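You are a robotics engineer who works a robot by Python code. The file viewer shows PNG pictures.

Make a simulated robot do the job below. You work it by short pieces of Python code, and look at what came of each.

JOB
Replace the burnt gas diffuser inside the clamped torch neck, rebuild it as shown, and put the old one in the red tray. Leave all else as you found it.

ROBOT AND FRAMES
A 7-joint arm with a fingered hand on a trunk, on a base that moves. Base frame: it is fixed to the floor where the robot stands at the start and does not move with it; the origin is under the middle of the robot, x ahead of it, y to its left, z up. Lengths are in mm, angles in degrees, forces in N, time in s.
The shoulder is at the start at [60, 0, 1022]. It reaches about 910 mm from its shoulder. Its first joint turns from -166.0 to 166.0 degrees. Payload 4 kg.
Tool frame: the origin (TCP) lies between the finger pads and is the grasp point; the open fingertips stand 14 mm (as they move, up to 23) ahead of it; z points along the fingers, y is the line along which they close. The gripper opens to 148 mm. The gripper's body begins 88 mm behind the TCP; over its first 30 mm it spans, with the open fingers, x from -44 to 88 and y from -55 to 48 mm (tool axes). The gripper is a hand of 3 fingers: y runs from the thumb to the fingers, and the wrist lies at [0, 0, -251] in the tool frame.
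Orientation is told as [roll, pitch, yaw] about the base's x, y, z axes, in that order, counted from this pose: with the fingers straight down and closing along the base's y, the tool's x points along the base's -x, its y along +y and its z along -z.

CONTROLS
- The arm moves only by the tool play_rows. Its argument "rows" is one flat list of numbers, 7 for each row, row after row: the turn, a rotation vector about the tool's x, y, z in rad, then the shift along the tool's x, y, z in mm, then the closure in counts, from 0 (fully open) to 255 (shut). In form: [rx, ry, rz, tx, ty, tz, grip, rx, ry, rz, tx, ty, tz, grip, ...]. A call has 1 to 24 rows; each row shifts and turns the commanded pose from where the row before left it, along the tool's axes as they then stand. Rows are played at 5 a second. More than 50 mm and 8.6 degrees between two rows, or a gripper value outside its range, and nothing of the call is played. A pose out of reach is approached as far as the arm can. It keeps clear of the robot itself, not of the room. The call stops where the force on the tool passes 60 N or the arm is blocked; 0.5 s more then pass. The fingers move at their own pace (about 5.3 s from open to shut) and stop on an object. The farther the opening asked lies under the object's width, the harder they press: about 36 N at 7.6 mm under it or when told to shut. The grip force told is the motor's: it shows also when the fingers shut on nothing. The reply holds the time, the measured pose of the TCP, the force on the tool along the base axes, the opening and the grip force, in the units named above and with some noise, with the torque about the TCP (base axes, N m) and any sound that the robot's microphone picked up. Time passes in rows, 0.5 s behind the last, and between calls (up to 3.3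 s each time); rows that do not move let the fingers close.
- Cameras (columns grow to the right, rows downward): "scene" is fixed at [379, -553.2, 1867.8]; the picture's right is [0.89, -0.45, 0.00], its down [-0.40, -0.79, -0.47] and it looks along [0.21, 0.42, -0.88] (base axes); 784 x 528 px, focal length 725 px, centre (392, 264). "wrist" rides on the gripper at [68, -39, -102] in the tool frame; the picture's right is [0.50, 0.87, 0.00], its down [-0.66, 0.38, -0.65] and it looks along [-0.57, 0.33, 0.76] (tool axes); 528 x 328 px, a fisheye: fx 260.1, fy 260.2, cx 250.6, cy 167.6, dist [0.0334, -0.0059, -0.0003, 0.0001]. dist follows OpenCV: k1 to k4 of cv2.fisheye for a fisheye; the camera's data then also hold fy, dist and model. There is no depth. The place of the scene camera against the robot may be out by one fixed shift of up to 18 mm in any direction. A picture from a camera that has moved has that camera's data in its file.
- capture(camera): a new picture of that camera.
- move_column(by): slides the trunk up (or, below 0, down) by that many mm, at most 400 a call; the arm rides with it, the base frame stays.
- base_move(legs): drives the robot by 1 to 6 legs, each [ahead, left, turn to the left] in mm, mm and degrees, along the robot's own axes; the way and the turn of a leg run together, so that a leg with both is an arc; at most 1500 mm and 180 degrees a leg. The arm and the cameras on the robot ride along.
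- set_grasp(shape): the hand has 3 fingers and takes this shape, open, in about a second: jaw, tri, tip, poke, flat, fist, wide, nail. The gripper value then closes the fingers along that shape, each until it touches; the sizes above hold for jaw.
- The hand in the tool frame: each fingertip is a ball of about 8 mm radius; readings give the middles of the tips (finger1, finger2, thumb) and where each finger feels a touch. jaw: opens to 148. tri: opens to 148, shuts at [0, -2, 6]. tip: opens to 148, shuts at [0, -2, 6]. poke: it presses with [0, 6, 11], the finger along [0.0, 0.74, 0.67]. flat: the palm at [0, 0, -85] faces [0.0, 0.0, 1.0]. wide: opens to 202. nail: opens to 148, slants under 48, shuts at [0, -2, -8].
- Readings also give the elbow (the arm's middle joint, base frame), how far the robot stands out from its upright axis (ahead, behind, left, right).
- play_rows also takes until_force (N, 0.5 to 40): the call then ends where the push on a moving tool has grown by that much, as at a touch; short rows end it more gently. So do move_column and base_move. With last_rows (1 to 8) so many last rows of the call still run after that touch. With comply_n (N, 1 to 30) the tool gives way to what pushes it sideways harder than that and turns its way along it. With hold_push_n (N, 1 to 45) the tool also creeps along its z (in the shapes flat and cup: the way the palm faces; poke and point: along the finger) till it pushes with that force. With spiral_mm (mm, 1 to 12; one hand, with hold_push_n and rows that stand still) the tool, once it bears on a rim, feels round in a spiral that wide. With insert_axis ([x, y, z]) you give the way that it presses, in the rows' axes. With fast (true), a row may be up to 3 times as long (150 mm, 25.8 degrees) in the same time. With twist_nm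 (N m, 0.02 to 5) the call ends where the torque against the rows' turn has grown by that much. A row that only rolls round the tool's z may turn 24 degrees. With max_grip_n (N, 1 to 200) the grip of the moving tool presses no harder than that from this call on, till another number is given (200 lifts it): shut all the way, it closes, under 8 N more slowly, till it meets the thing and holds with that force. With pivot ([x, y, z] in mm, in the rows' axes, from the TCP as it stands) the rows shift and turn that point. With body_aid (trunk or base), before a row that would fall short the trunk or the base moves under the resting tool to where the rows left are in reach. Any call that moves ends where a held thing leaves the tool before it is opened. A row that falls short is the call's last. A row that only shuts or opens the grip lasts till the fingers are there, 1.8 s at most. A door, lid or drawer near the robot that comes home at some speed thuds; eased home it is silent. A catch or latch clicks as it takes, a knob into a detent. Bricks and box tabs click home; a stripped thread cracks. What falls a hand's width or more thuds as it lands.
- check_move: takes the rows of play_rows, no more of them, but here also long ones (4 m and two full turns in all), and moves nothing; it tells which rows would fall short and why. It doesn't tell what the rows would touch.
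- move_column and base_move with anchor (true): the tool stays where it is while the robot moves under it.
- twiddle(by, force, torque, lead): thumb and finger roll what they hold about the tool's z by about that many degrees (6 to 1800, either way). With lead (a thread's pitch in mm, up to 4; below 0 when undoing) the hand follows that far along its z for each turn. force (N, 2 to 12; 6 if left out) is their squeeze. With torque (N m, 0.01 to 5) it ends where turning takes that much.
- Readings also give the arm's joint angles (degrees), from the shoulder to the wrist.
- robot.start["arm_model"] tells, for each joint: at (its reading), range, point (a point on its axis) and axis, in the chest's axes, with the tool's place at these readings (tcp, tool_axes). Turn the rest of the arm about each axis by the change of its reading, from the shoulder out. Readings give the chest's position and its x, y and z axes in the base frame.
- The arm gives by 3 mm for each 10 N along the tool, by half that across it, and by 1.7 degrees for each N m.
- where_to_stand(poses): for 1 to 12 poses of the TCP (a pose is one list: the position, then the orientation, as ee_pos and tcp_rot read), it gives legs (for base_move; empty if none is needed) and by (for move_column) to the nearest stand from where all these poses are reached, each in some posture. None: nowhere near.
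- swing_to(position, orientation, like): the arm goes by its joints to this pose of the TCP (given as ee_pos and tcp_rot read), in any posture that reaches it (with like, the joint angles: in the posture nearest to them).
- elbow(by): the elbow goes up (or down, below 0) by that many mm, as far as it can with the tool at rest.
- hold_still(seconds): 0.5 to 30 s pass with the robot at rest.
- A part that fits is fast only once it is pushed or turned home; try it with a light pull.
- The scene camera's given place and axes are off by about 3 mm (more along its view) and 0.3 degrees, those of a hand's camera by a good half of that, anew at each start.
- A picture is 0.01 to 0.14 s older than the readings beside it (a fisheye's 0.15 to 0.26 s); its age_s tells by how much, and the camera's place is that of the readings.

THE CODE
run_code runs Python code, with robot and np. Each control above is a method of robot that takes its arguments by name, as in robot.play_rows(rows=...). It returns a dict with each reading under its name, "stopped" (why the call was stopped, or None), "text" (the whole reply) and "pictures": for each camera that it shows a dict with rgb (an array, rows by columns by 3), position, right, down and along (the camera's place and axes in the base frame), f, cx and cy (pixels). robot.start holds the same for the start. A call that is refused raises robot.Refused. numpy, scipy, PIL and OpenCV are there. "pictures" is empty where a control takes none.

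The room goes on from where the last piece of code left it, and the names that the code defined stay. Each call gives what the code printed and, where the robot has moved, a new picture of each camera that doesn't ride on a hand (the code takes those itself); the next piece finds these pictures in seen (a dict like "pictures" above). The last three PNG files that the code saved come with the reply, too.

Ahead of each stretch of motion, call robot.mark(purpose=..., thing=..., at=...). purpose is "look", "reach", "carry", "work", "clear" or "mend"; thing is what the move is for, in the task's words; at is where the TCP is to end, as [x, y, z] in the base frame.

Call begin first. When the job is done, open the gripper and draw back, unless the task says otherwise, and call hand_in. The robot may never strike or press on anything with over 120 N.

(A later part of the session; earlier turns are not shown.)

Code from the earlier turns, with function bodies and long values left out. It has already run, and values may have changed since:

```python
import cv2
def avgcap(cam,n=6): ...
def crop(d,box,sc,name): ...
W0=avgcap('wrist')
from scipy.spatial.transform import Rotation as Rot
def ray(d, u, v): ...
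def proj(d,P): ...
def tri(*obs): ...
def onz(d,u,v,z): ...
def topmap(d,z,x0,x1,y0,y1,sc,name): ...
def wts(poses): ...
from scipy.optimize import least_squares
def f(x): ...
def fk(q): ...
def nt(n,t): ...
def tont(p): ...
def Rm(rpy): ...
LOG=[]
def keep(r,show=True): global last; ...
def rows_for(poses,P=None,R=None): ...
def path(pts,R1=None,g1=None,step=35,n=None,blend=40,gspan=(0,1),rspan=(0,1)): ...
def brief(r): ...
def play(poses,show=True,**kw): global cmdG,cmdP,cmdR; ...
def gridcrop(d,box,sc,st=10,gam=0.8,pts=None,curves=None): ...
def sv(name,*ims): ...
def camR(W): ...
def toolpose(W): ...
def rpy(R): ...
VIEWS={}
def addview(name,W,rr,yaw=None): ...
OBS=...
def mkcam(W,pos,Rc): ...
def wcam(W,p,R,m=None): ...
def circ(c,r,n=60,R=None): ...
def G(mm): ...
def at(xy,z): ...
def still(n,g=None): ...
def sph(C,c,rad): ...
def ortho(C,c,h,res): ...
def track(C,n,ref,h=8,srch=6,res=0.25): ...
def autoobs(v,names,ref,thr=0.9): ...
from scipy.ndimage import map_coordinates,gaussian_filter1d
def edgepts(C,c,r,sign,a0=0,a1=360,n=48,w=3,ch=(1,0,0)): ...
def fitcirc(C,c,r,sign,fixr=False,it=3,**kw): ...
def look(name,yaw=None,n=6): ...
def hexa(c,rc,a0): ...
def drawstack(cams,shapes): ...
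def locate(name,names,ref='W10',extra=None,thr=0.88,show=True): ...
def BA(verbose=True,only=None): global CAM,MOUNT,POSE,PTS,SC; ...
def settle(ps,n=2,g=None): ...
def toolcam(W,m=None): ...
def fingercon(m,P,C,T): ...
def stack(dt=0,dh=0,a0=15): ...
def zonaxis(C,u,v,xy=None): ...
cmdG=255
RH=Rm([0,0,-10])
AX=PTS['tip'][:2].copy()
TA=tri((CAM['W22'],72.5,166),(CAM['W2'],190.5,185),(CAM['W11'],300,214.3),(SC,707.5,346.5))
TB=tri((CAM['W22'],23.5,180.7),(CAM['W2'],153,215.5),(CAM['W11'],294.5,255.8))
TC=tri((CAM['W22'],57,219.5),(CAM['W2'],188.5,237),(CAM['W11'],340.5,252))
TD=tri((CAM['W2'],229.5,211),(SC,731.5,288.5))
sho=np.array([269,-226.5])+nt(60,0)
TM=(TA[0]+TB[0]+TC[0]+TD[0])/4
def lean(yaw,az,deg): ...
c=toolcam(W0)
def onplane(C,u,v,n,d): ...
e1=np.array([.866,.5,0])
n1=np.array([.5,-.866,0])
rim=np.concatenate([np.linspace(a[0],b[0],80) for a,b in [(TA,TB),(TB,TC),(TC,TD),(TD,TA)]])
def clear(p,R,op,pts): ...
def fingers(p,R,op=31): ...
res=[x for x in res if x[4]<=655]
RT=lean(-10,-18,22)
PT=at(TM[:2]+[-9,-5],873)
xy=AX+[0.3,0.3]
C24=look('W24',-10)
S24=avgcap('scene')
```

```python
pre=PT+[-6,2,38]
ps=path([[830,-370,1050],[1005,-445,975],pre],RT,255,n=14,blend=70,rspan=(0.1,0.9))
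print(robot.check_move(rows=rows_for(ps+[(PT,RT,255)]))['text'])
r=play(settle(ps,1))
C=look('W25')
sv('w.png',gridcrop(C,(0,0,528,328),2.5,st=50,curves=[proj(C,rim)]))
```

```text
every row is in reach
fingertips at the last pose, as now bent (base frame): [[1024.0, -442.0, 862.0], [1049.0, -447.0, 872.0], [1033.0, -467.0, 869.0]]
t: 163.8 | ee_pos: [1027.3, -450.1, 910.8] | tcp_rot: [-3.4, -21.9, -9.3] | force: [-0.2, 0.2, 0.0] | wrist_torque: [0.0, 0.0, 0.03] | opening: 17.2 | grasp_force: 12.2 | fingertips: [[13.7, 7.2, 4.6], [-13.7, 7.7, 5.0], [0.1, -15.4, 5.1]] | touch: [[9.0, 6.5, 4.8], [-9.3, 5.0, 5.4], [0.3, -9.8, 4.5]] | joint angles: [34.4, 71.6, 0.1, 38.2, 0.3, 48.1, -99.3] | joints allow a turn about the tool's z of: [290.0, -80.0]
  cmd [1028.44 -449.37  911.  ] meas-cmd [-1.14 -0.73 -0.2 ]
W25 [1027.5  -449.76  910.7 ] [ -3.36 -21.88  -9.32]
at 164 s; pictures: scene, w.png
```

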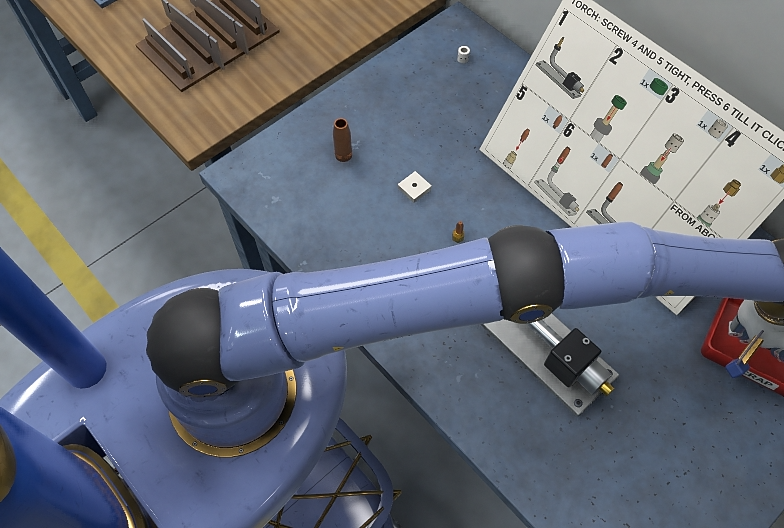

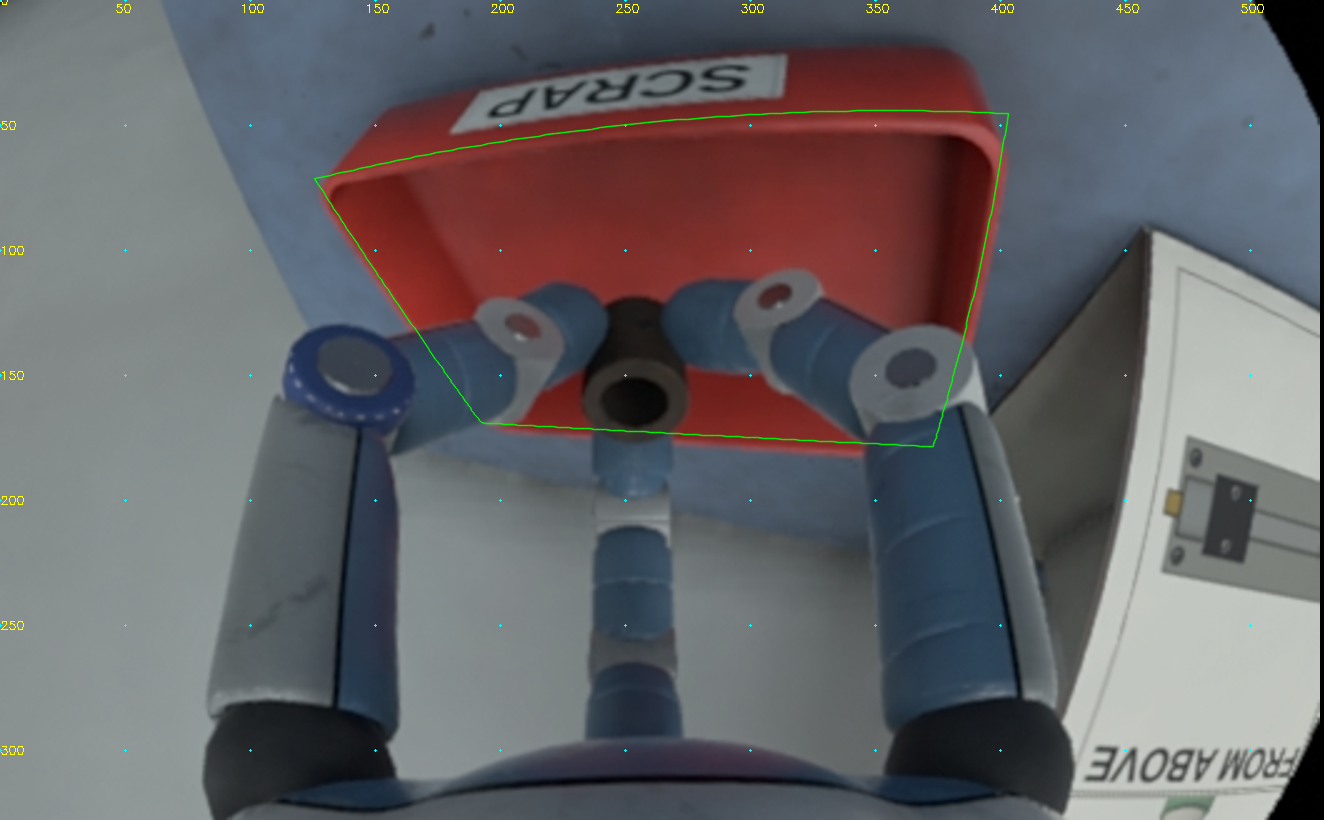

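```python
PT=PT+[2.5,0.5,0]
ps=path([PT+[0,0,6]],n=5)+[(PT+[0,0,6-d],RT,255) for d in np.arange(1.2,11,1.2)]
play(ps[:4],show=False)
r=play(ps[4:],until_force=2.5)
C=look('W26')
sv('w.png',gridcrop(C,(0,0,528,328),2.5,st=50))
```

```text
STOPPED stopped in row 9: the force on the tool changed by as much as was asked; the commanded pose now lies on the row's line, as far along as the tool got
t: 167.2 | ee_pos: [1035.9, -450.6, 872.7] | tcp_rot: [-3.4, -21.9, -9.3] | force: [-0.3, 0.2, 1.2] | wrist_torque: [0.03, 0.03, -0.02] | opening: 16.4 | grasp_force: 12.5 | fingertips: [[13.4, 8.1, 5.1], [-13.1, 8.4, 6.0], [0.0, -15.4, 5.6]] | touch: [[9.3, 5.0, 5.8], [-10.6, 5.6, 5.6], [-0.7, -10.7, 4.7]] | joint angles: [34.2, 79.9, 0.2, 28.1, 0.1, 49.9, -99.1] | joints allow a turn about the tool's z of: [280.0, -80.0] | stopped in row 9: the force on the tool changed by as much as was asked; the commanded pose now lies on the row's line, as far along as the tool got
  cmd [1036.94 -450.87  868.2 ] meas-cmd [-1.04  0.27  4.5 ]
W26 [1035.67 -450.58  872.29] [ -3.41 -21.86  -9.33]
at 167 s; pictures: scene, w.png
```

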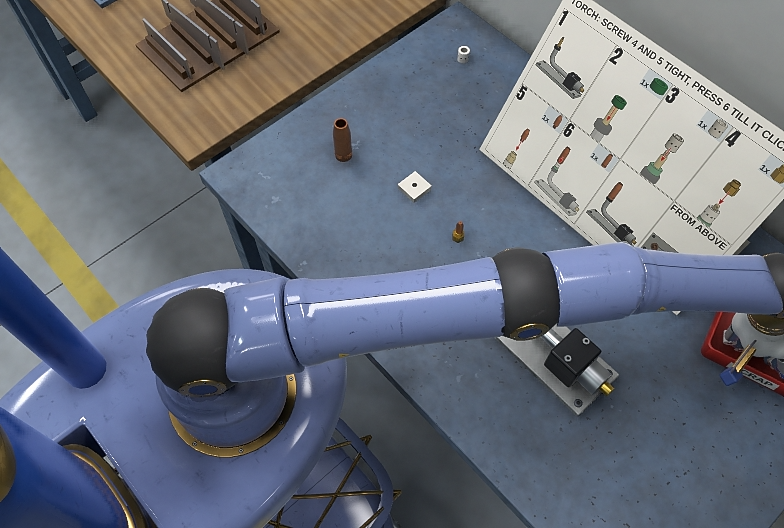

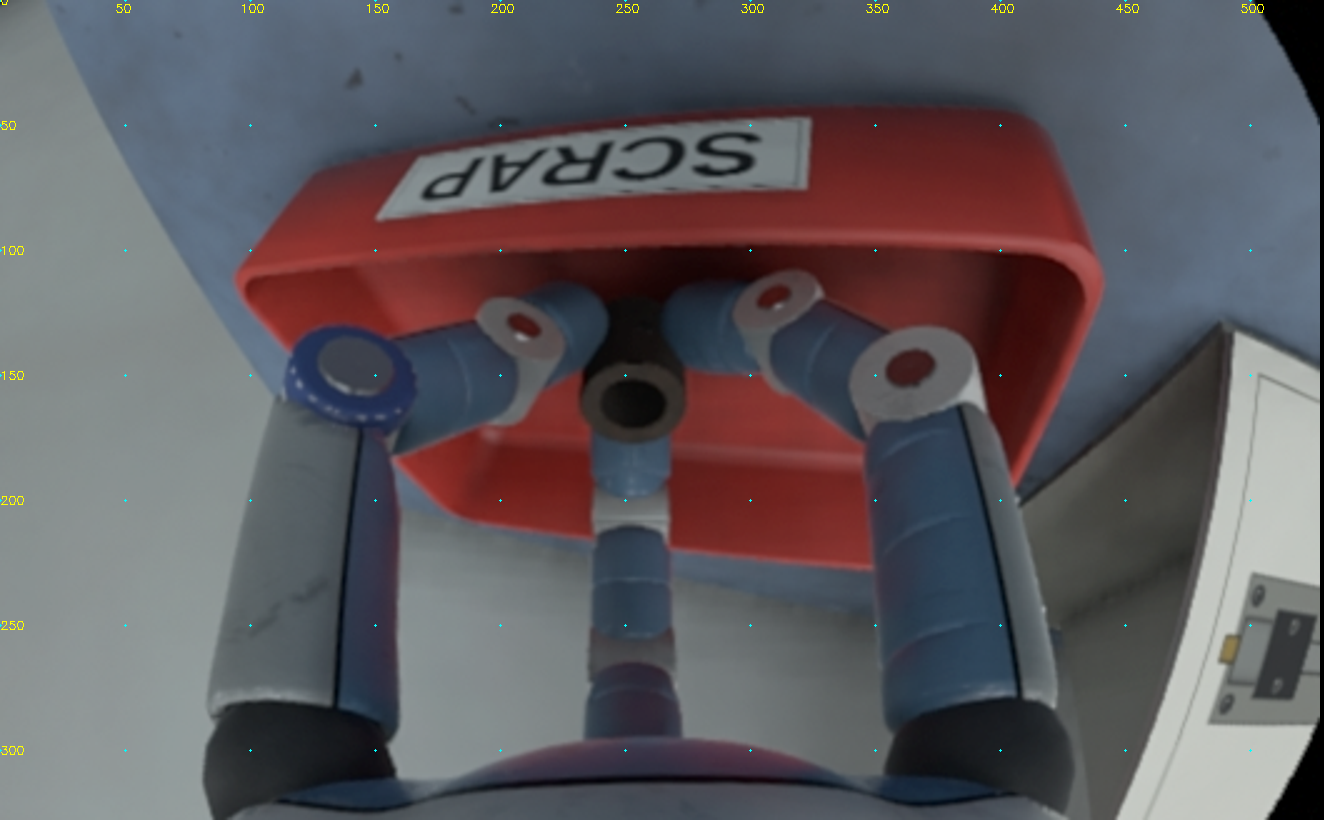

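```python
cmdP=VIEWS['W26']['p'].copy(); p0=cmdP.copy()
robot.mark(purpose='clear',thing='burnt gas diffuser',at=(p0+[-15,5,75]).tolist())
r=play([(p0+[0,0,0.5],RT,G(24)),(p0+[0.5,0,1],RT,G(30)),(p0+[1,0,2],RT,G(34)),(p0+[2,-0.5,4],RT,G(34)),(p0+[2,-0.5,9],RT,G(34)),(p0+[2,-0.5,18],RT,G(34)),(p0+[0,0,32],RT,G(34)),(p0+[-5,2,52],RT,G(34)),(p0+[-15,5,75],RT,G(34))])
C=look('W27')
sv('w.png',gridcrop(C,(0,0,528,328),2.5,st=50,curves=[proj(C,rim)])); print(last['text'])
```

```text
t: 170.3 | ee_pos: [1020.5, -445.9, 948.6] | tcp_rot: [-3.2, -22.0, -9.2] | force: [-0.6, -0.2, -0.1] | wrist_torque: [0.01, -0.01, 0.03] | opening: 35.1 | grasp_force: 0.0 | fingertips: [[22.5, 12.4, 6.3], [-22.3, 12.8, 5.3], [-0.5, -25.0, 5.8]] | joint angles: [34.3, 65.9, 0.4, 43.0, -0.1, 48.8, -98.9] | joints allow a turn about the tool's z of: [290.0, -80.0]
  cmd [1020.67 -445.58  947.29] meas-cmd [-0.17 -0.32  1.31]
W27 [1021.17 -444.92  947.46] [ -3.3  -21.93  -9.23]
t: 170.3
ee_pos: [1020.5, -445.9, 948.6]
tcp_rot: [-3.2, -22.0, -9.2]
force: [-0.6, -0.2, -0.1]
wrist_torque: [0.01, -0.01, 0.03]
opening: 35.1
grasp_force: 0.0
shape: tip
fingertips: [[22.5, 12.4, 6.3], [-22.3, 12.8, 5.3], [-0.5, -25.0, 5.8]]
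joint angles: [34.3, 65.9, 0.4, 43.0, -0.1, 48.8, -98.9]
elbow: [629.9, -312.7, 1249.8]
joints allow a turn about the tool's z of: [290.0, -80.0]
trunk travel left (down, up): [-582.0, 8.0]
robot x, y, heading: [269.0, -227.8, 15.4]
stands out: [721.0, 350.0, 338.0, 469.0]
chest position: [268.8, -226.1, 1146.4]
chest axes: [[0.9645, 0.264, -0.0003], [-0.264, 0.9645, 0.0002], [0.0003, -0.0001, 1.0]]
at 170 s; pictures: scene, w.png
```

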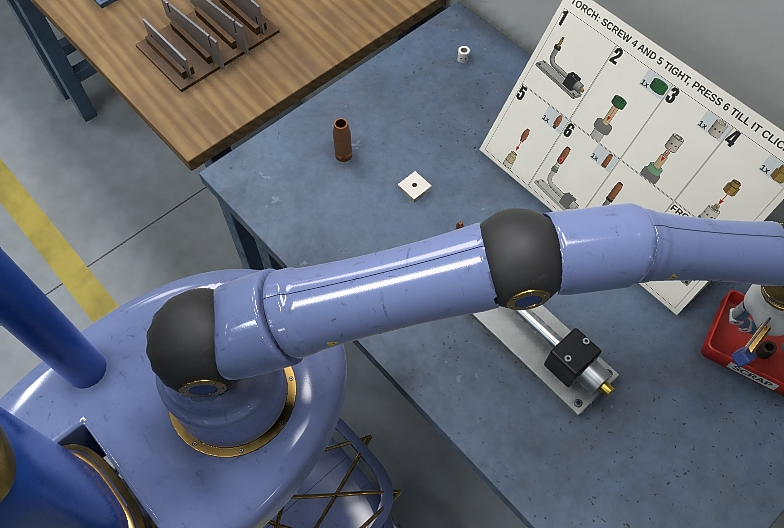

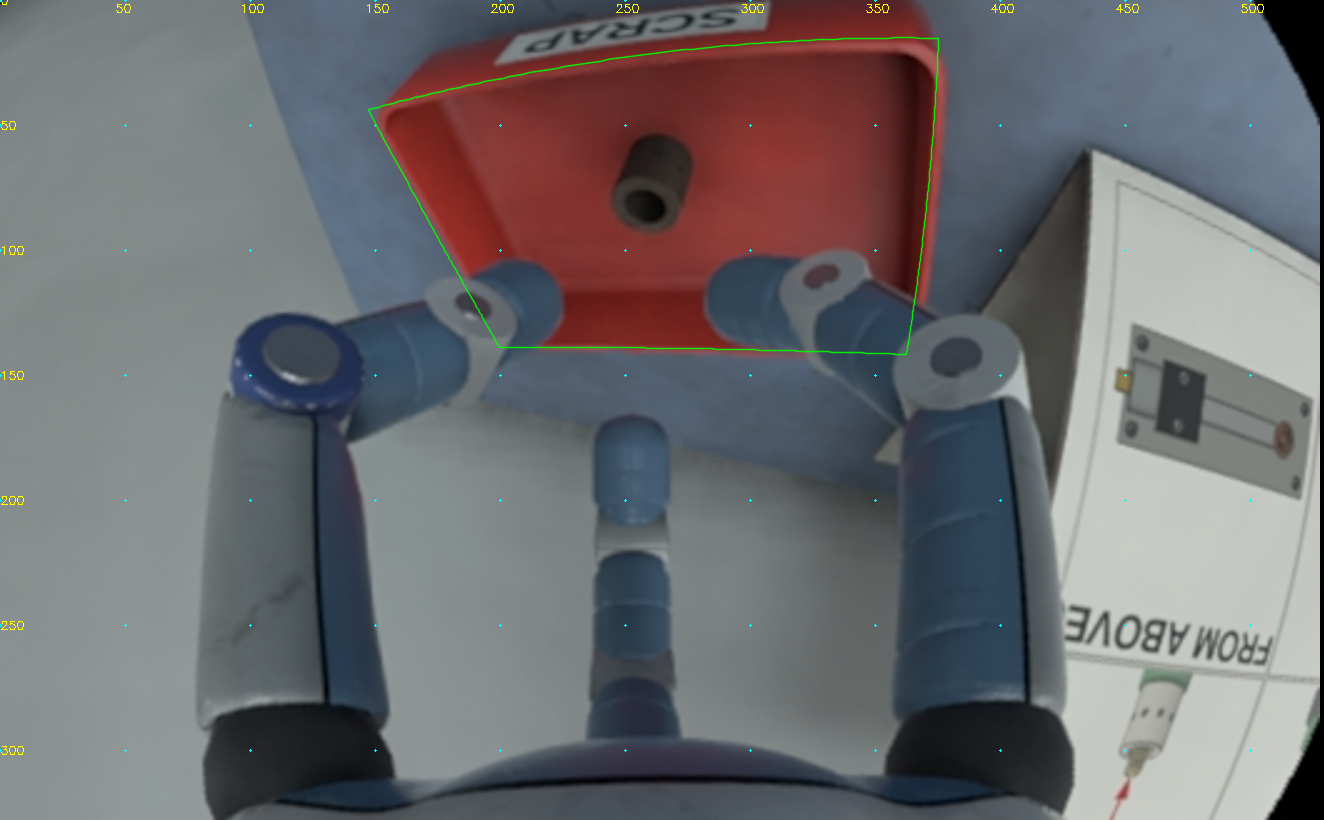

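```python
print(sorted({tuple(l['stands out']) for l in LOG}))
print('leg',tont(tri((CAM['W0'],745/2.5,219/2.5),(SC,300,361))[0]),tont(onz(SC,311,354,0)),tont(onz(SC,300,361,0)),tont(onz(SC,290,350,0)))
print('edge',[tont(onz(SC,*a,848.5)) for a in [(200,173),(531,527)]],[tont(onz(CAM['W18'],*a,848.5)) for a in [(399,5),(390,75),(378,135)]])
sv('w.png',gridcrop(CAM['W18'],(370,0,528,240),4))
def support(C,uvs,zs):
    return [[round(float((tont(onz(C,u,v,z))-[200,-290])[0])) for u,v in uvs] for z in zs]
print(support(CAM['W18'],[(418,130),(410,150),(405.5,172),(409,195),(420,215)],[880,900,920,940,960,980]))
print(support(SC,[(290,278),(320,302),(338,330),(347,365),(344,400)],[880,900,920,940,960,980]))
D=PTS['dtop']
for n_,t_ in [(215,-200),(215,-160),(215,-130),(222,-130),(215,-100)]:
    s2=nt(n_+60,t_); d=np.linalg.norm(D[:2]-s2); print(n_,t_,d,np.degrees(np.arcsin((d-653)/251)))
```

```text
[(284.0, 285.0, 338.0, 352.0), (284.0, 350.0, 337.0, 353.0), (284.0, 350.0, 338.0, 352.0), (489.0, 350.0, 338.0, 305.0), (504.0, 350.0, 338.0, 305.0), (505.0, 350.0, 338.0, 305.0), (506.0, 350.0, 338.0, 305.0), (507.0, 350.0, 338.0, 305.0), (508.0, 350.0, 338.0, 305.0), (509.0, 350.0, 338.0, 305.0), (510.0, 350.0, 338.0, 305.0), (511.0, 350.0, 338.0, 305.0), (513.0, 350.0, 338.0, 305.0), (518.0, 350.0, 338.0, 305.0), (519.0, 350.0, 376.0, 305.0), (519.0, 350.0, 377.0, 305.0), (522.0, 350.0, 338.0, 305.0), (525.0, 350.0, 377.0, 305.0), (547.0, 350.0, 338.0, 305.0), (556.0, 350.0, 338.0, 305.0), (719.0, 350.0, 338.0, 468.0), (721.0, 350.0, 338.0, 469.0), (726.0, 350.0, 338.0, 471.0), (728.0, 350.0, 338.0, 471.0)]
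leg [498.65  43.22] [537.16  47.43] [502.26  51.59] [501.82  94.8 ]
edge [array([454.27, 114.42]), array([ 451.61, -648.3 ])] [array([ 457.17, -444.86]), array([ 455.8 , -342.79]), array([ 454.27, -237.03])]
[[202, 204, 196, 165, 106], [218, 220, 213, 184, 128], [234, 237, 230, 202, 151], [251, 253, 246, 221, 174], [267, 269, 263, 240, 196], [283, 285, 280, 259, 219]]
[[237, 245, 236, 211, 174], [232, 240, 231, 207, 171], [227, 235, 227, 203, 168], [223, 231, 222, 199, 164], [218, 226, 218, 195, 161], [214, 221, 213, 190, 158]]
215 -200 721.5793587214197 15.856236048142904
215 -160 711.40316344567 13.455019541008875
215 -130 705.1650363434612 11.995146408034806
222 -130 698.2905332683792 10.395411248275504
215 -100 700.1578364926324 10.829079092742843
at 170 s; pictures: w.png
```

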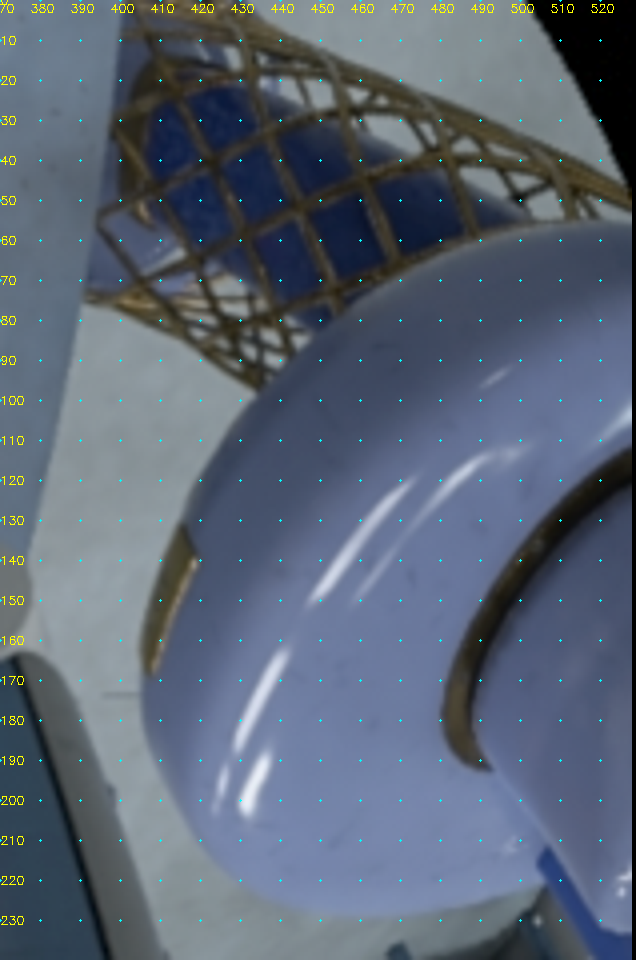

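```python
RD=lean(-6,24.3,13)
robot.mark(purpose='reach',thing='new gas diffuser',at=[932,255,868])
cmdP=np.array([1020.7,-445.5,947.5])
r=play(path([[830,-370,1075],[735,-110,1085]],RD,G(36),step=42,blend=100))
r=keep(robot.base_move(legs=[[8,180,0]]))
C=look('W28')
sv('w.png',gridcrop(C,(0,0,528,328),2.5,st=50,pts=proj(C,[PTS[n] for n in ['hole','dtop','shL','h1','h2','h3','h4']])))
```

```text
t: 173.5 | ee_pos: [735.1, -110.3, 1084.0] | tcp_rot: [6.2, -11.6, -6.9] | force: [0.6, -0.7, 0.4] | wrist_torque: [0.01, 0.04, 0.02] | opening: 35.1 | grasp_force: 0.1 | fingertips: [[21.9, 13.1, 5.6], [-22.3, 12.8, 5.3], [-0.5, -25.0, 5.8]] | joint angles: [16.6, 7.1, 14.5, 116.7, 0.5, 43.4, -71.2] | joints allow a turn about the tool's z of: [250.0, -100.0]
  cmd [ 735. -110. 1085.] meas-cmd [ 0.1 -0.3 -1. ]
t: 175.4
ee_pos: [695.7, 64.5, 1083.9]
tcp_rot: [6.5, -11.5, -6.8]
force: [0.0, -0.1, 0.5]
wrist_torque: [0.02, -0.01, 0.0]
opening: 35.1
grasp_force: 0.1
shape: tip
fingertips: [[21.9, 13.1, 5.6], [-22.3, 12.8, 5.3], [-0.5, -25.0, 5.8]]
joint angles: [16.7, 7.0, 14.5, 116.8, 0.7, 43.4, -71.5]
elbow: [364.0, -26.7, 1475.4]
trunk travel left (down, up): [-582.0, 8.0]
robot x, y, heading: [231.4, -48.6, 15.5]
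stands out: [539.0, 350.0, 339.0, 307.0]
chest position: [229.0, -51.3, 1146.6]
chest axes: [[0.9645, 0.264, -0.0002], [-0.264, 0.9645, -0.0003], [0.0001, 0.0004, 1.0]]
W28 [ 696.57   64.71 1084.14] [  6.49 -11.55  -6.86]
at 175 s; pictures: scene, w.png
```

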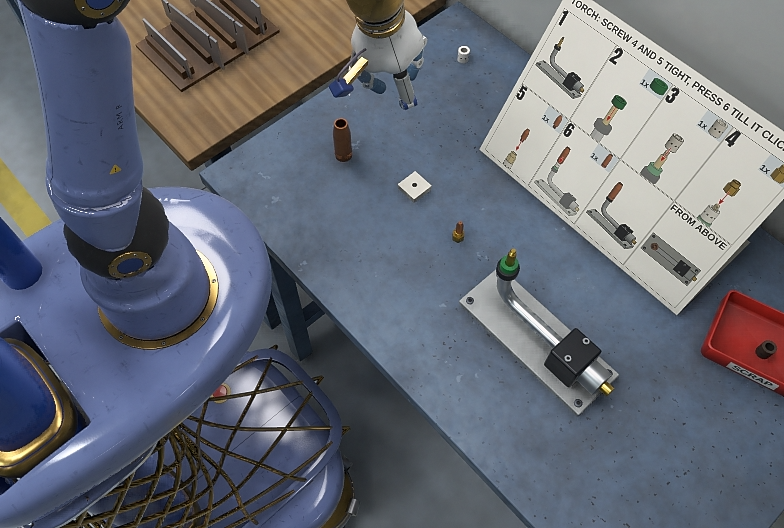

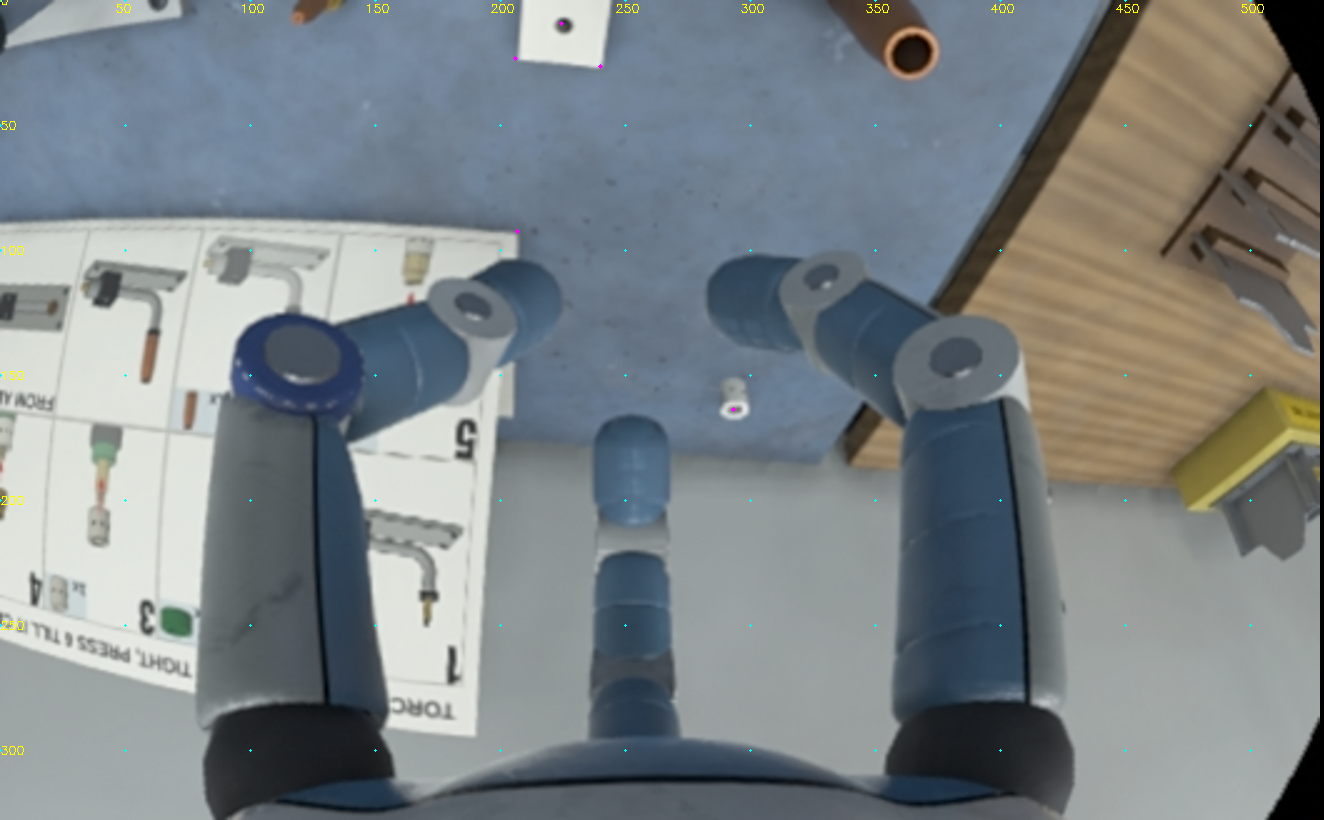

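```python
cmdP=VIEWS['W28']['p']+[0,0,0.5]; cmdR=Rot.from_matrix([VIEWS['W28']['R'],RD]).mean().as_matrix()
D=PTS['dtop'].copy(); shoB=np.array([229,-51.3])+nt(60,0)
for d in [10,11,12,13]:
    Rl=lean(-6,24,d); tg=at(D,862)-5.5*Rl[:,2]
    print(d,np.linalg.norm(tg-251*Rl[:,2]-at(shoB,1146.5)),robot.check_move(rows=rows_for([(tg+[0,0,40],Rl,cmdG),(tg,Rl,cmdG)]))['text'][:150])
RD=lean(-6,24,12.5); tg=at(D,862)-5.5*RD[:,2]
r=play(settle(path([tg+[-25,-11,95],tg+[-2,-1,38]],RD,G(36),step=40,blend=50),2))
C=look('W29')
c,r_,e,E=fitcirc(C,D,6.3,1,w=3,ch=(0,1,0)); print(c,r_,e); c2,r2,e2,E=fitcirc(C,c,10,-1,w=2,a0=-60,a1=110); print(c2,r2,e2)
print(tri((C,*proj(C,c)[0]),(SC,*OBS['S0']['dtop']),(CAM['W2'],*OBS['W2']['dtop'])))
sv('a.png',gridcrop(C,(200,60,305,200),7),gridcrop(C,(200,60,305,200),7,curves=[proj(C,circ(at(c,z),r_)) for z,r_ in [(D[2],10),(848,10)]]))
```

```text
10 665.2080785389414 every row is in reach
fingertips at the last pose, as now bent (base frame): [[914.0, 270.0, 859.0], [957.0, 265.0, 866.0], [932.0, 230.0, 859.0]]
11 660.8513648682526 every row is in reach
fingertips at the last pose, as now bent (base frame): [[914.0, 270.0, 859.0], [957.0, 265.0, 866.0], [932.0, 230.0, 859.0]]
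12 656.5150759685494 every row is in reach
fingertips at the last pose, as now bent (base frame): [[914.0, 270.0, 859.0], [957.0, 265.0, 867.0], [932.0, 230.0, 859.0]]
13 652.2009532405939 every row is in reach
fingertips at the last pose, as now bent (base frame): [[914.0, 270.0, 858.0], [957.0, 265.0, 867.0], [932.0, 230.0, 858.0]]
t: 178.3 | ee_pos: [930.5, 251.3, 904.2] | tcp_rot: [6.0, -10.9, -6.8] | force: [0.3, 0.1, -1.1] | mean force: [0.58, -0.12, -0.46] | wrist_torque: [0.0, -0.01, 0.01] | opening: 35.1 | grasp_force: 0.1 | fingertips: [[21.9, 13.1, 5.6], [-22.3, 12.8, 5.3], [-0.5, -25.0, 5.8]] | joint angles: [-5.6, 72.7, 11.0, 35.5, -12.2, 60.0, -55.8] | joints allow a turn about the tool's z of: [240.0, -120.0]
  cmd [930.11 254.42 905.37] meas-cmd [ 0.39 -3.12 -1.17]
W29 [930.88 251.94 904.43] [  6.06 -10.87  -6.78]
[933.66 255.7  871.66] 6.207880197694942 0.04189520625756282
[933.94 255.87 871.66] 10.365745462122378 0.036497063496269355
(array([932.97, 255.39, 872.32]), [0.14, 0.21, 0.12])
at 178 s; pictures: scene, a.png
```

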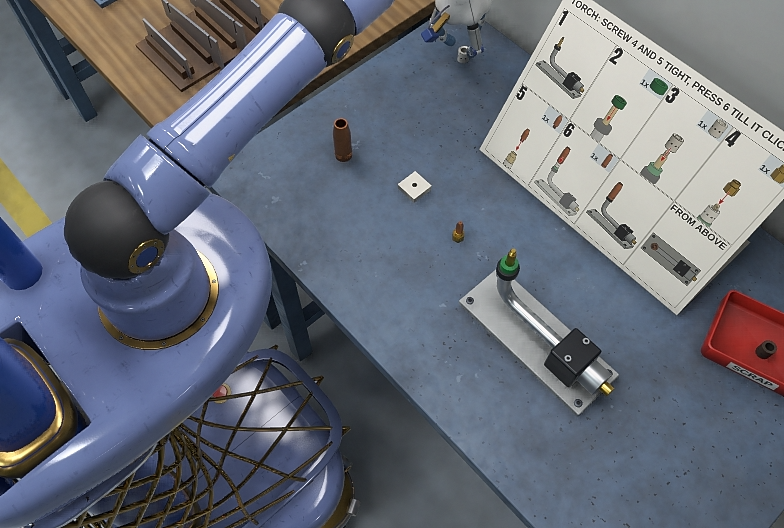

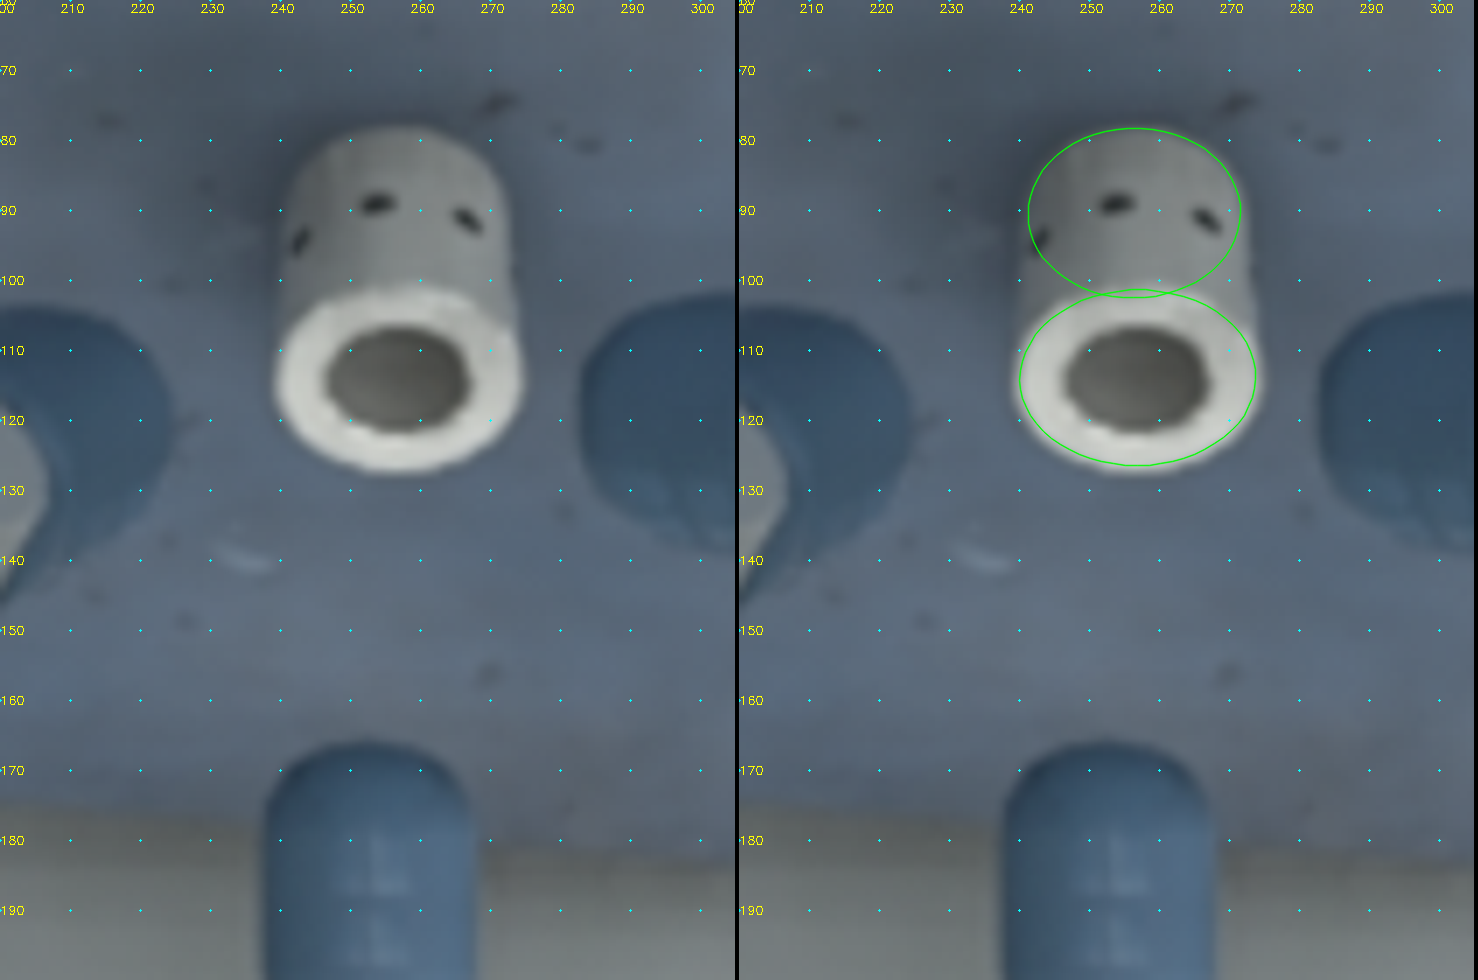

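```python
D=np.array([933.0,255.4,872.3]); RD=lean(-6,24,12); tg=at(D,862.3)-5.5*RD[:,2]
cmdP=VIEWS['W29']['p']*0.75+cmdP*0.25
r=play(settle(path([tg+[0,0,20],tg],RD,G(29),n=7),2))
C=look('W30')
c,r_,e,E=fitcirc(C,D,6.25,1,w=4,ch=(0,1,0)); print(c,r_,e)
V=VIEWS['W30']; print('centre at grip level, in tool',V['R'].T@(at(c,862.3)-V['p']))
sv('a.png',gridcrop(C,(200,80,305,200),7),gridcrop(C,(200,80,305,200),7,curves=[proj(C,circ(at(c,z),r_)) for z,r_ in [(D[2],10.2),(848,10.2)]]))
```

```text
t: 180.2 | ee_pos: [934.3, 255.8, 868.9] | tcp_rot: [5.9, -10.3, -6.8] | force: [-0.6, 0.1, 0.6] | mean force: [-0.49, -0.75, 0.72] | wrist_torque: [-0.04, -0.01, 0.03] | opening: 29.2 | grasp_force: 0.1 | fingertips: [[19.2, 10.4, 5.4], [-18.4, 11.1, 6.6], [-1.1, -22.5, 5.8]] | touch: [-, -, [4.5, -24.3, 14.7]] | joint angles: [-6.3, 79.2, 10.9, 28.5, -12.2, 61.0, -56.4] | joints allow a turn about the tool's z of: [240.0, -120.0]
  cmd [931.96 254.93 867.68] meas-cmd [2.34 0.87 1.22]
W30 [933.73 255.31 868.84] [  5.84 -10.31  -6.77]
[934.86 254.96 872.3 ] 6.213857803429892 0.10460190194327756
centre at grip level, in tool [ 0.03 -0.89  6.59]
at 180 s; pictures: scene, a.png
```

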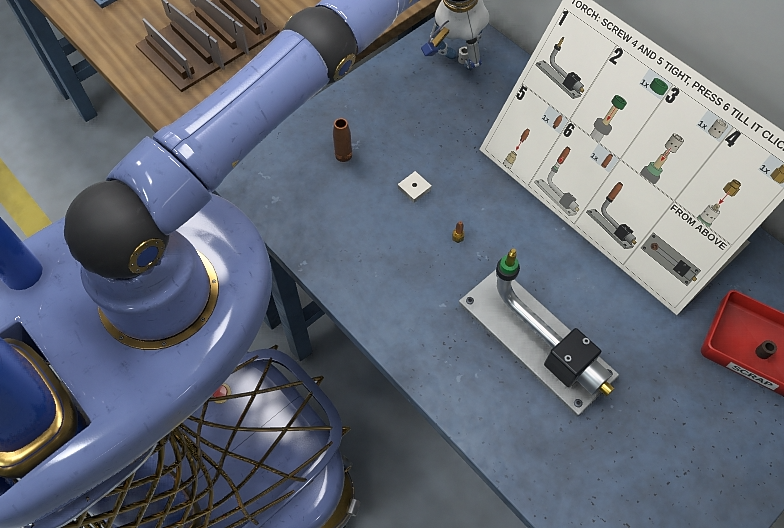

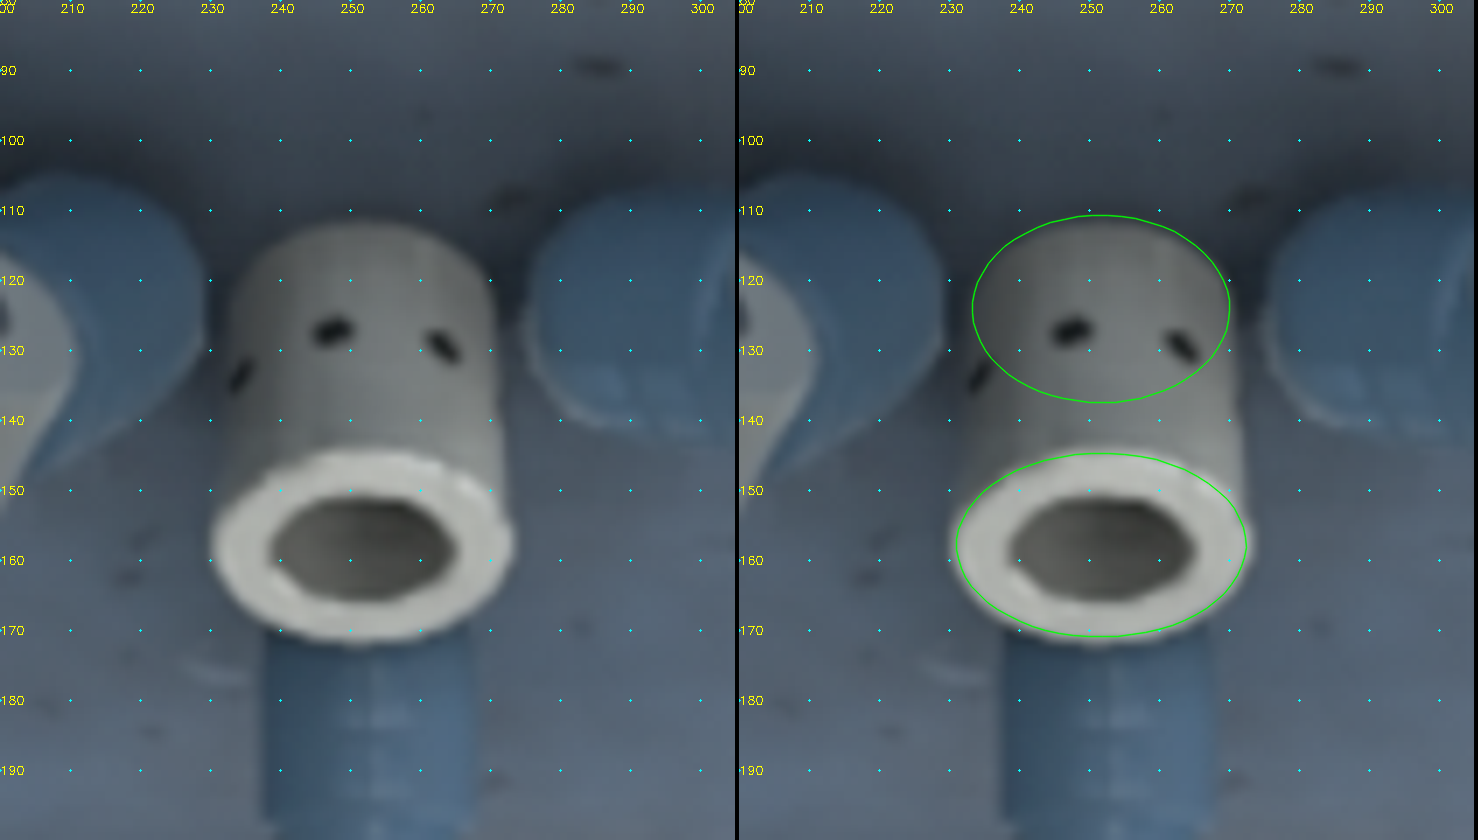

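```python
S30=avgcap('scene'); SC30=dict(SC,rgb=S30['rgb'])
ft=[V['p']+V['R']@np.array(t) for t in last['fingertips']]
sv('a.png',gridcrop(SC30,(425,15,500,85),10),gridcrop(SC30,(425,15,500,85),10,curves=[sph(SC30,t,8.5) for t in ft]))
# camera shift between the last two views, from the bench's speckles
CA=wcam(VIEWS['W29']['W'],VIEWS['W29']['p'],VIEWS['W29']['R']); CB=C
for a,b in [((271.3,75.0),(273.5,108.3)),((215.3,77.4),None),((284,81),None),((229.7,86.5),(220.5,124)),((232.8,138.6),(227.5,176)),((226,148.8),None)]:
    if b: print(tri((CA,*a),(CB,*b)))
from scipy.ndimage import gaussian_filter
def hp(I): return I-gaussian_filter(I,8)
def shift(C1,C2,c,h=18,res=0.5,s=5):
    T=hp(ortho(C1,c,h,res));I=hp(ortho(C2,c,h+s,res));M=cv2.matchTemplate(I,T,cv2.TM_CCOEFF_NORMED);_,mx,_,(i,j)=cv2.minMaxLoc(M)
    if not(0<i<M.shape[1]-1 and 0<j<M.shape[0]-1): return np.array([np.nan]*2),0
    di=(M[j,i-1]-M[j,i+1])/(2*(M[j,i-1]-2*M[j,i]+M[j,i+1]));dj=(M[j-1,i]-M[j+1,i])/(2*(M[j-1,i]-2*M[j,i]+M[j+1,i]))
    return np.array([(i+di)*res-s,(j+dj)*res-s]),mx
pairs=[]
for u in range(60,480,50):
  for v in (35,65):
    c_=onz(CB,u,v,849); d,q=shift(CB,CA,c_,h=14)
    if q>0.7 and proj(CA,c_)[0][1]>20: pairs.append((proj(CA,c_+[*d,0])[0],np.array([u,v])))
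print(len(pairs))
cA_=fitcirc(CA,D,6.25,1,w=3,ch=(0,1,0))[0]; ua=proj(CA,cA_)[0]; ub=proj(CB,c)[0]
for zt_ in [848,849.5,851]:
    X=np.array([onz(CA,*a,zt_) for a,b in pairs]+[onz(CA,*ua,zt_+24)]);U=np.array([b for a,b in pairs]+[ub])
    f=least_squares(lambda d:np.r_[((proj(wcam(V['W'],V['p']+d[:3],Rot.from_rotvec(np.radians(d[3:])).as_matrix()@V['R']),X)-U)/.3).ravel(),d[3:]/.08],np.zeros(6),loss='soft_l1')
    print(zt_,f.x,round(f.cost,1),'in tool',V['R'].T@(X[-1]-[0,0,10]-V['p']-f.x[:3]))
```

```text
(array([913.29, 256.32, 856.78]), [0.45, 0.45])
(array([925.8 , 234.99, 864.72]), [0.01, 0.01])
(array([973.33, 254.92, 857.72]), [0.2, 0.2])
5
848 [-0.59 -0.95 -0.88 -0.03 -0.03  0.01] 13.3 in tool [0.96 0.63 5.98]
849.5 [-0.62 -0.98 -0.5  -0.03 -0.03  0.01] 13.6 in tool [1.84 0.08 4.62]
851 [-0.66 -1.01 -0.12 -0.03 -0.03  0.01] 14.0 in tool [ 2.72 -0.46  3.26]
at 180 s; pictures: a.png
```

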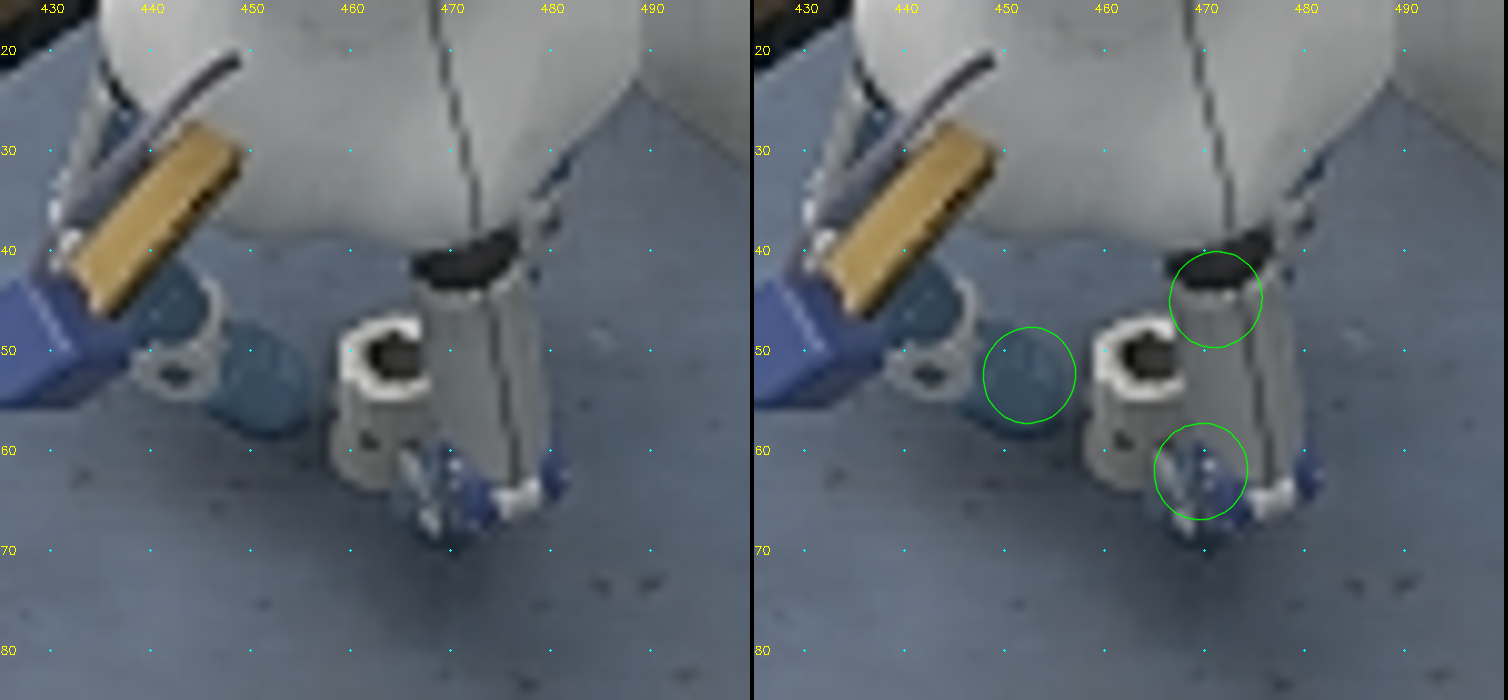

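```python
p=cmdP+[-0.9,-1.2,1.3]
r=play([(p,RD,G(27)),(p,RD,G(25)),(p,RD,G(24)),(p,RD,255),(p,RD,255),(p,RD,255)],max_grip_n=7.5)
C=look('W31'); V=VIEWS['W31']
def cylpose(C,top,axis=(0,0,1),L=24,ro=10.25,ri=6.25,show=True):
    """fit the diffuser's top centre and axis from its top face and its lower front edge"""
    def frame(x): return x[:3],Rot.from_rotvec(np.radians([x[3],x[4],0])).as_matrix()
    a=np.array(axis,float); x=np.r_[top,np.degrees(-a[1]),np.degrees(a[0])]
    I=C['rgb'].astype(float); Ig=I[...,0]
    az=np.arctan2(*(C['position']-top)[[1,0]])
    sets=[(ri,0,np.linspace(0,2*np.pi,40,endpoint=False),1),(ro,0,az+np.radians(np.linspace(70,290,30)),-1),(ro,-L,az+np.radians(np.linspace(-28,28,14)),-1)]
    def pts(x,r,dz,an): c,R=frame(x); return c+np.stack([r*np.cos(an),r*np.sin(an),dz+0*an],1)@R.T
    for it,w in enumerate([4,3,2,2]):
        data=[]
        for r_,dz,an,sg in sets:
            uv=proj(C,pts(x,r_,dz,an)); tg_=proj(C,pts(x,r_,dz,an+.01))-uv; nr=np.stack([tg_[:,1],-tg_[:,0]],1); nr/=np.linalg.norm(nr,axis=1)[:,None]; nr*=np.sign(((uv-proj(C,pts(x,0,dz,an)))*nr).sum(1))[:,None]
            s=np.arange(-w,w+.01,.05); E=np.array([p+q*s[np.argmax(sg*gaussian_filter1d(map_coordinates(Ig,[p[1]+s*q[1]-.5,p[0]+s*q[0]-.5],order=1),10,order=1,mode='nearest'))] for p,q in zip(uv,nr)]); data.append((E,nr))
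        f=least_squares(lambda y:np.r_[np.concatenate([((proj(C,pts(y,r_,dz,an))-E)*nr).sum(1) for (r_,dz,an,sg),(E,nr) in zip(sets,data)]),(y[2]-top[2])*1.0],x,loss='soft_l1',f_scale=.3); x=f.x
    c,R=frame(x); cur=[proj(C,pts(x,r_,dz,np.linspace(0,6.29,50))) for r_,dz,_,_ in sets]
    if show: print('top',c,'tilt',x[3:],'med res %.2f'%np.median(np.abs(f.fun)))
    return c,R[:,2],cur
cylpose(CA,cA_); cylpose(CB,c)
c1=fitcirc(C,at(V['p'][:2]+[1,0],872.8),6.25,1,w=4)[0]
top,axd,cur=cylpose(C,c1)
sv('a.png',gridcrop(C,(200,80,305,200),7),gridcrop(C,(200,80,305,200),7,curves=cur))
```

```text
t: 181.7 | ee_pos: [931.6, 254.6, 868.6] | tcp_rot: [5.9, -10.3, -6.8] | force: [0.9, 0.4, 0.0] | mean force: [-0.04, 0.07, 0.09] | wrist_torque: [0.02, 0.0, 0.02] | opening: 22.7 | grasp_force: 7.7 | fingertips: [[13.9, 8.1, 3.3], [-12.3, 7.7, 3.2], [0.7, -17.5, 5.2]] | touch: [[9.5, 4.7, 5.1], [-8.3, 5.2, 3.8], [0.2, -10.7, 4.3]] | joint angles: [-6.1, 78.2, 10.9, 30.3, -12.2, 60.2, -56.2] | joints allow a turn about the tool's z of: [240.0, -120.0]
  cmd [931.06 253.73 868.98] meas-cmd [ 0.54  0.87 -0.38]
W31 [931.34 254.69 868.9 ] [  5.93 -10.3   -6.73]
top [933.36 255.56 872.17] tilt [ 0.8  -1.05] med res 0.10
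top [934.81 254.94 872.49] tilt [ 0.47 -1.32] med res 0.20
top [930.71 253.76 872.71] tilt [ 2.44 -5.11] med res 0.15
at 182 s; pictures: scene, a.png
```

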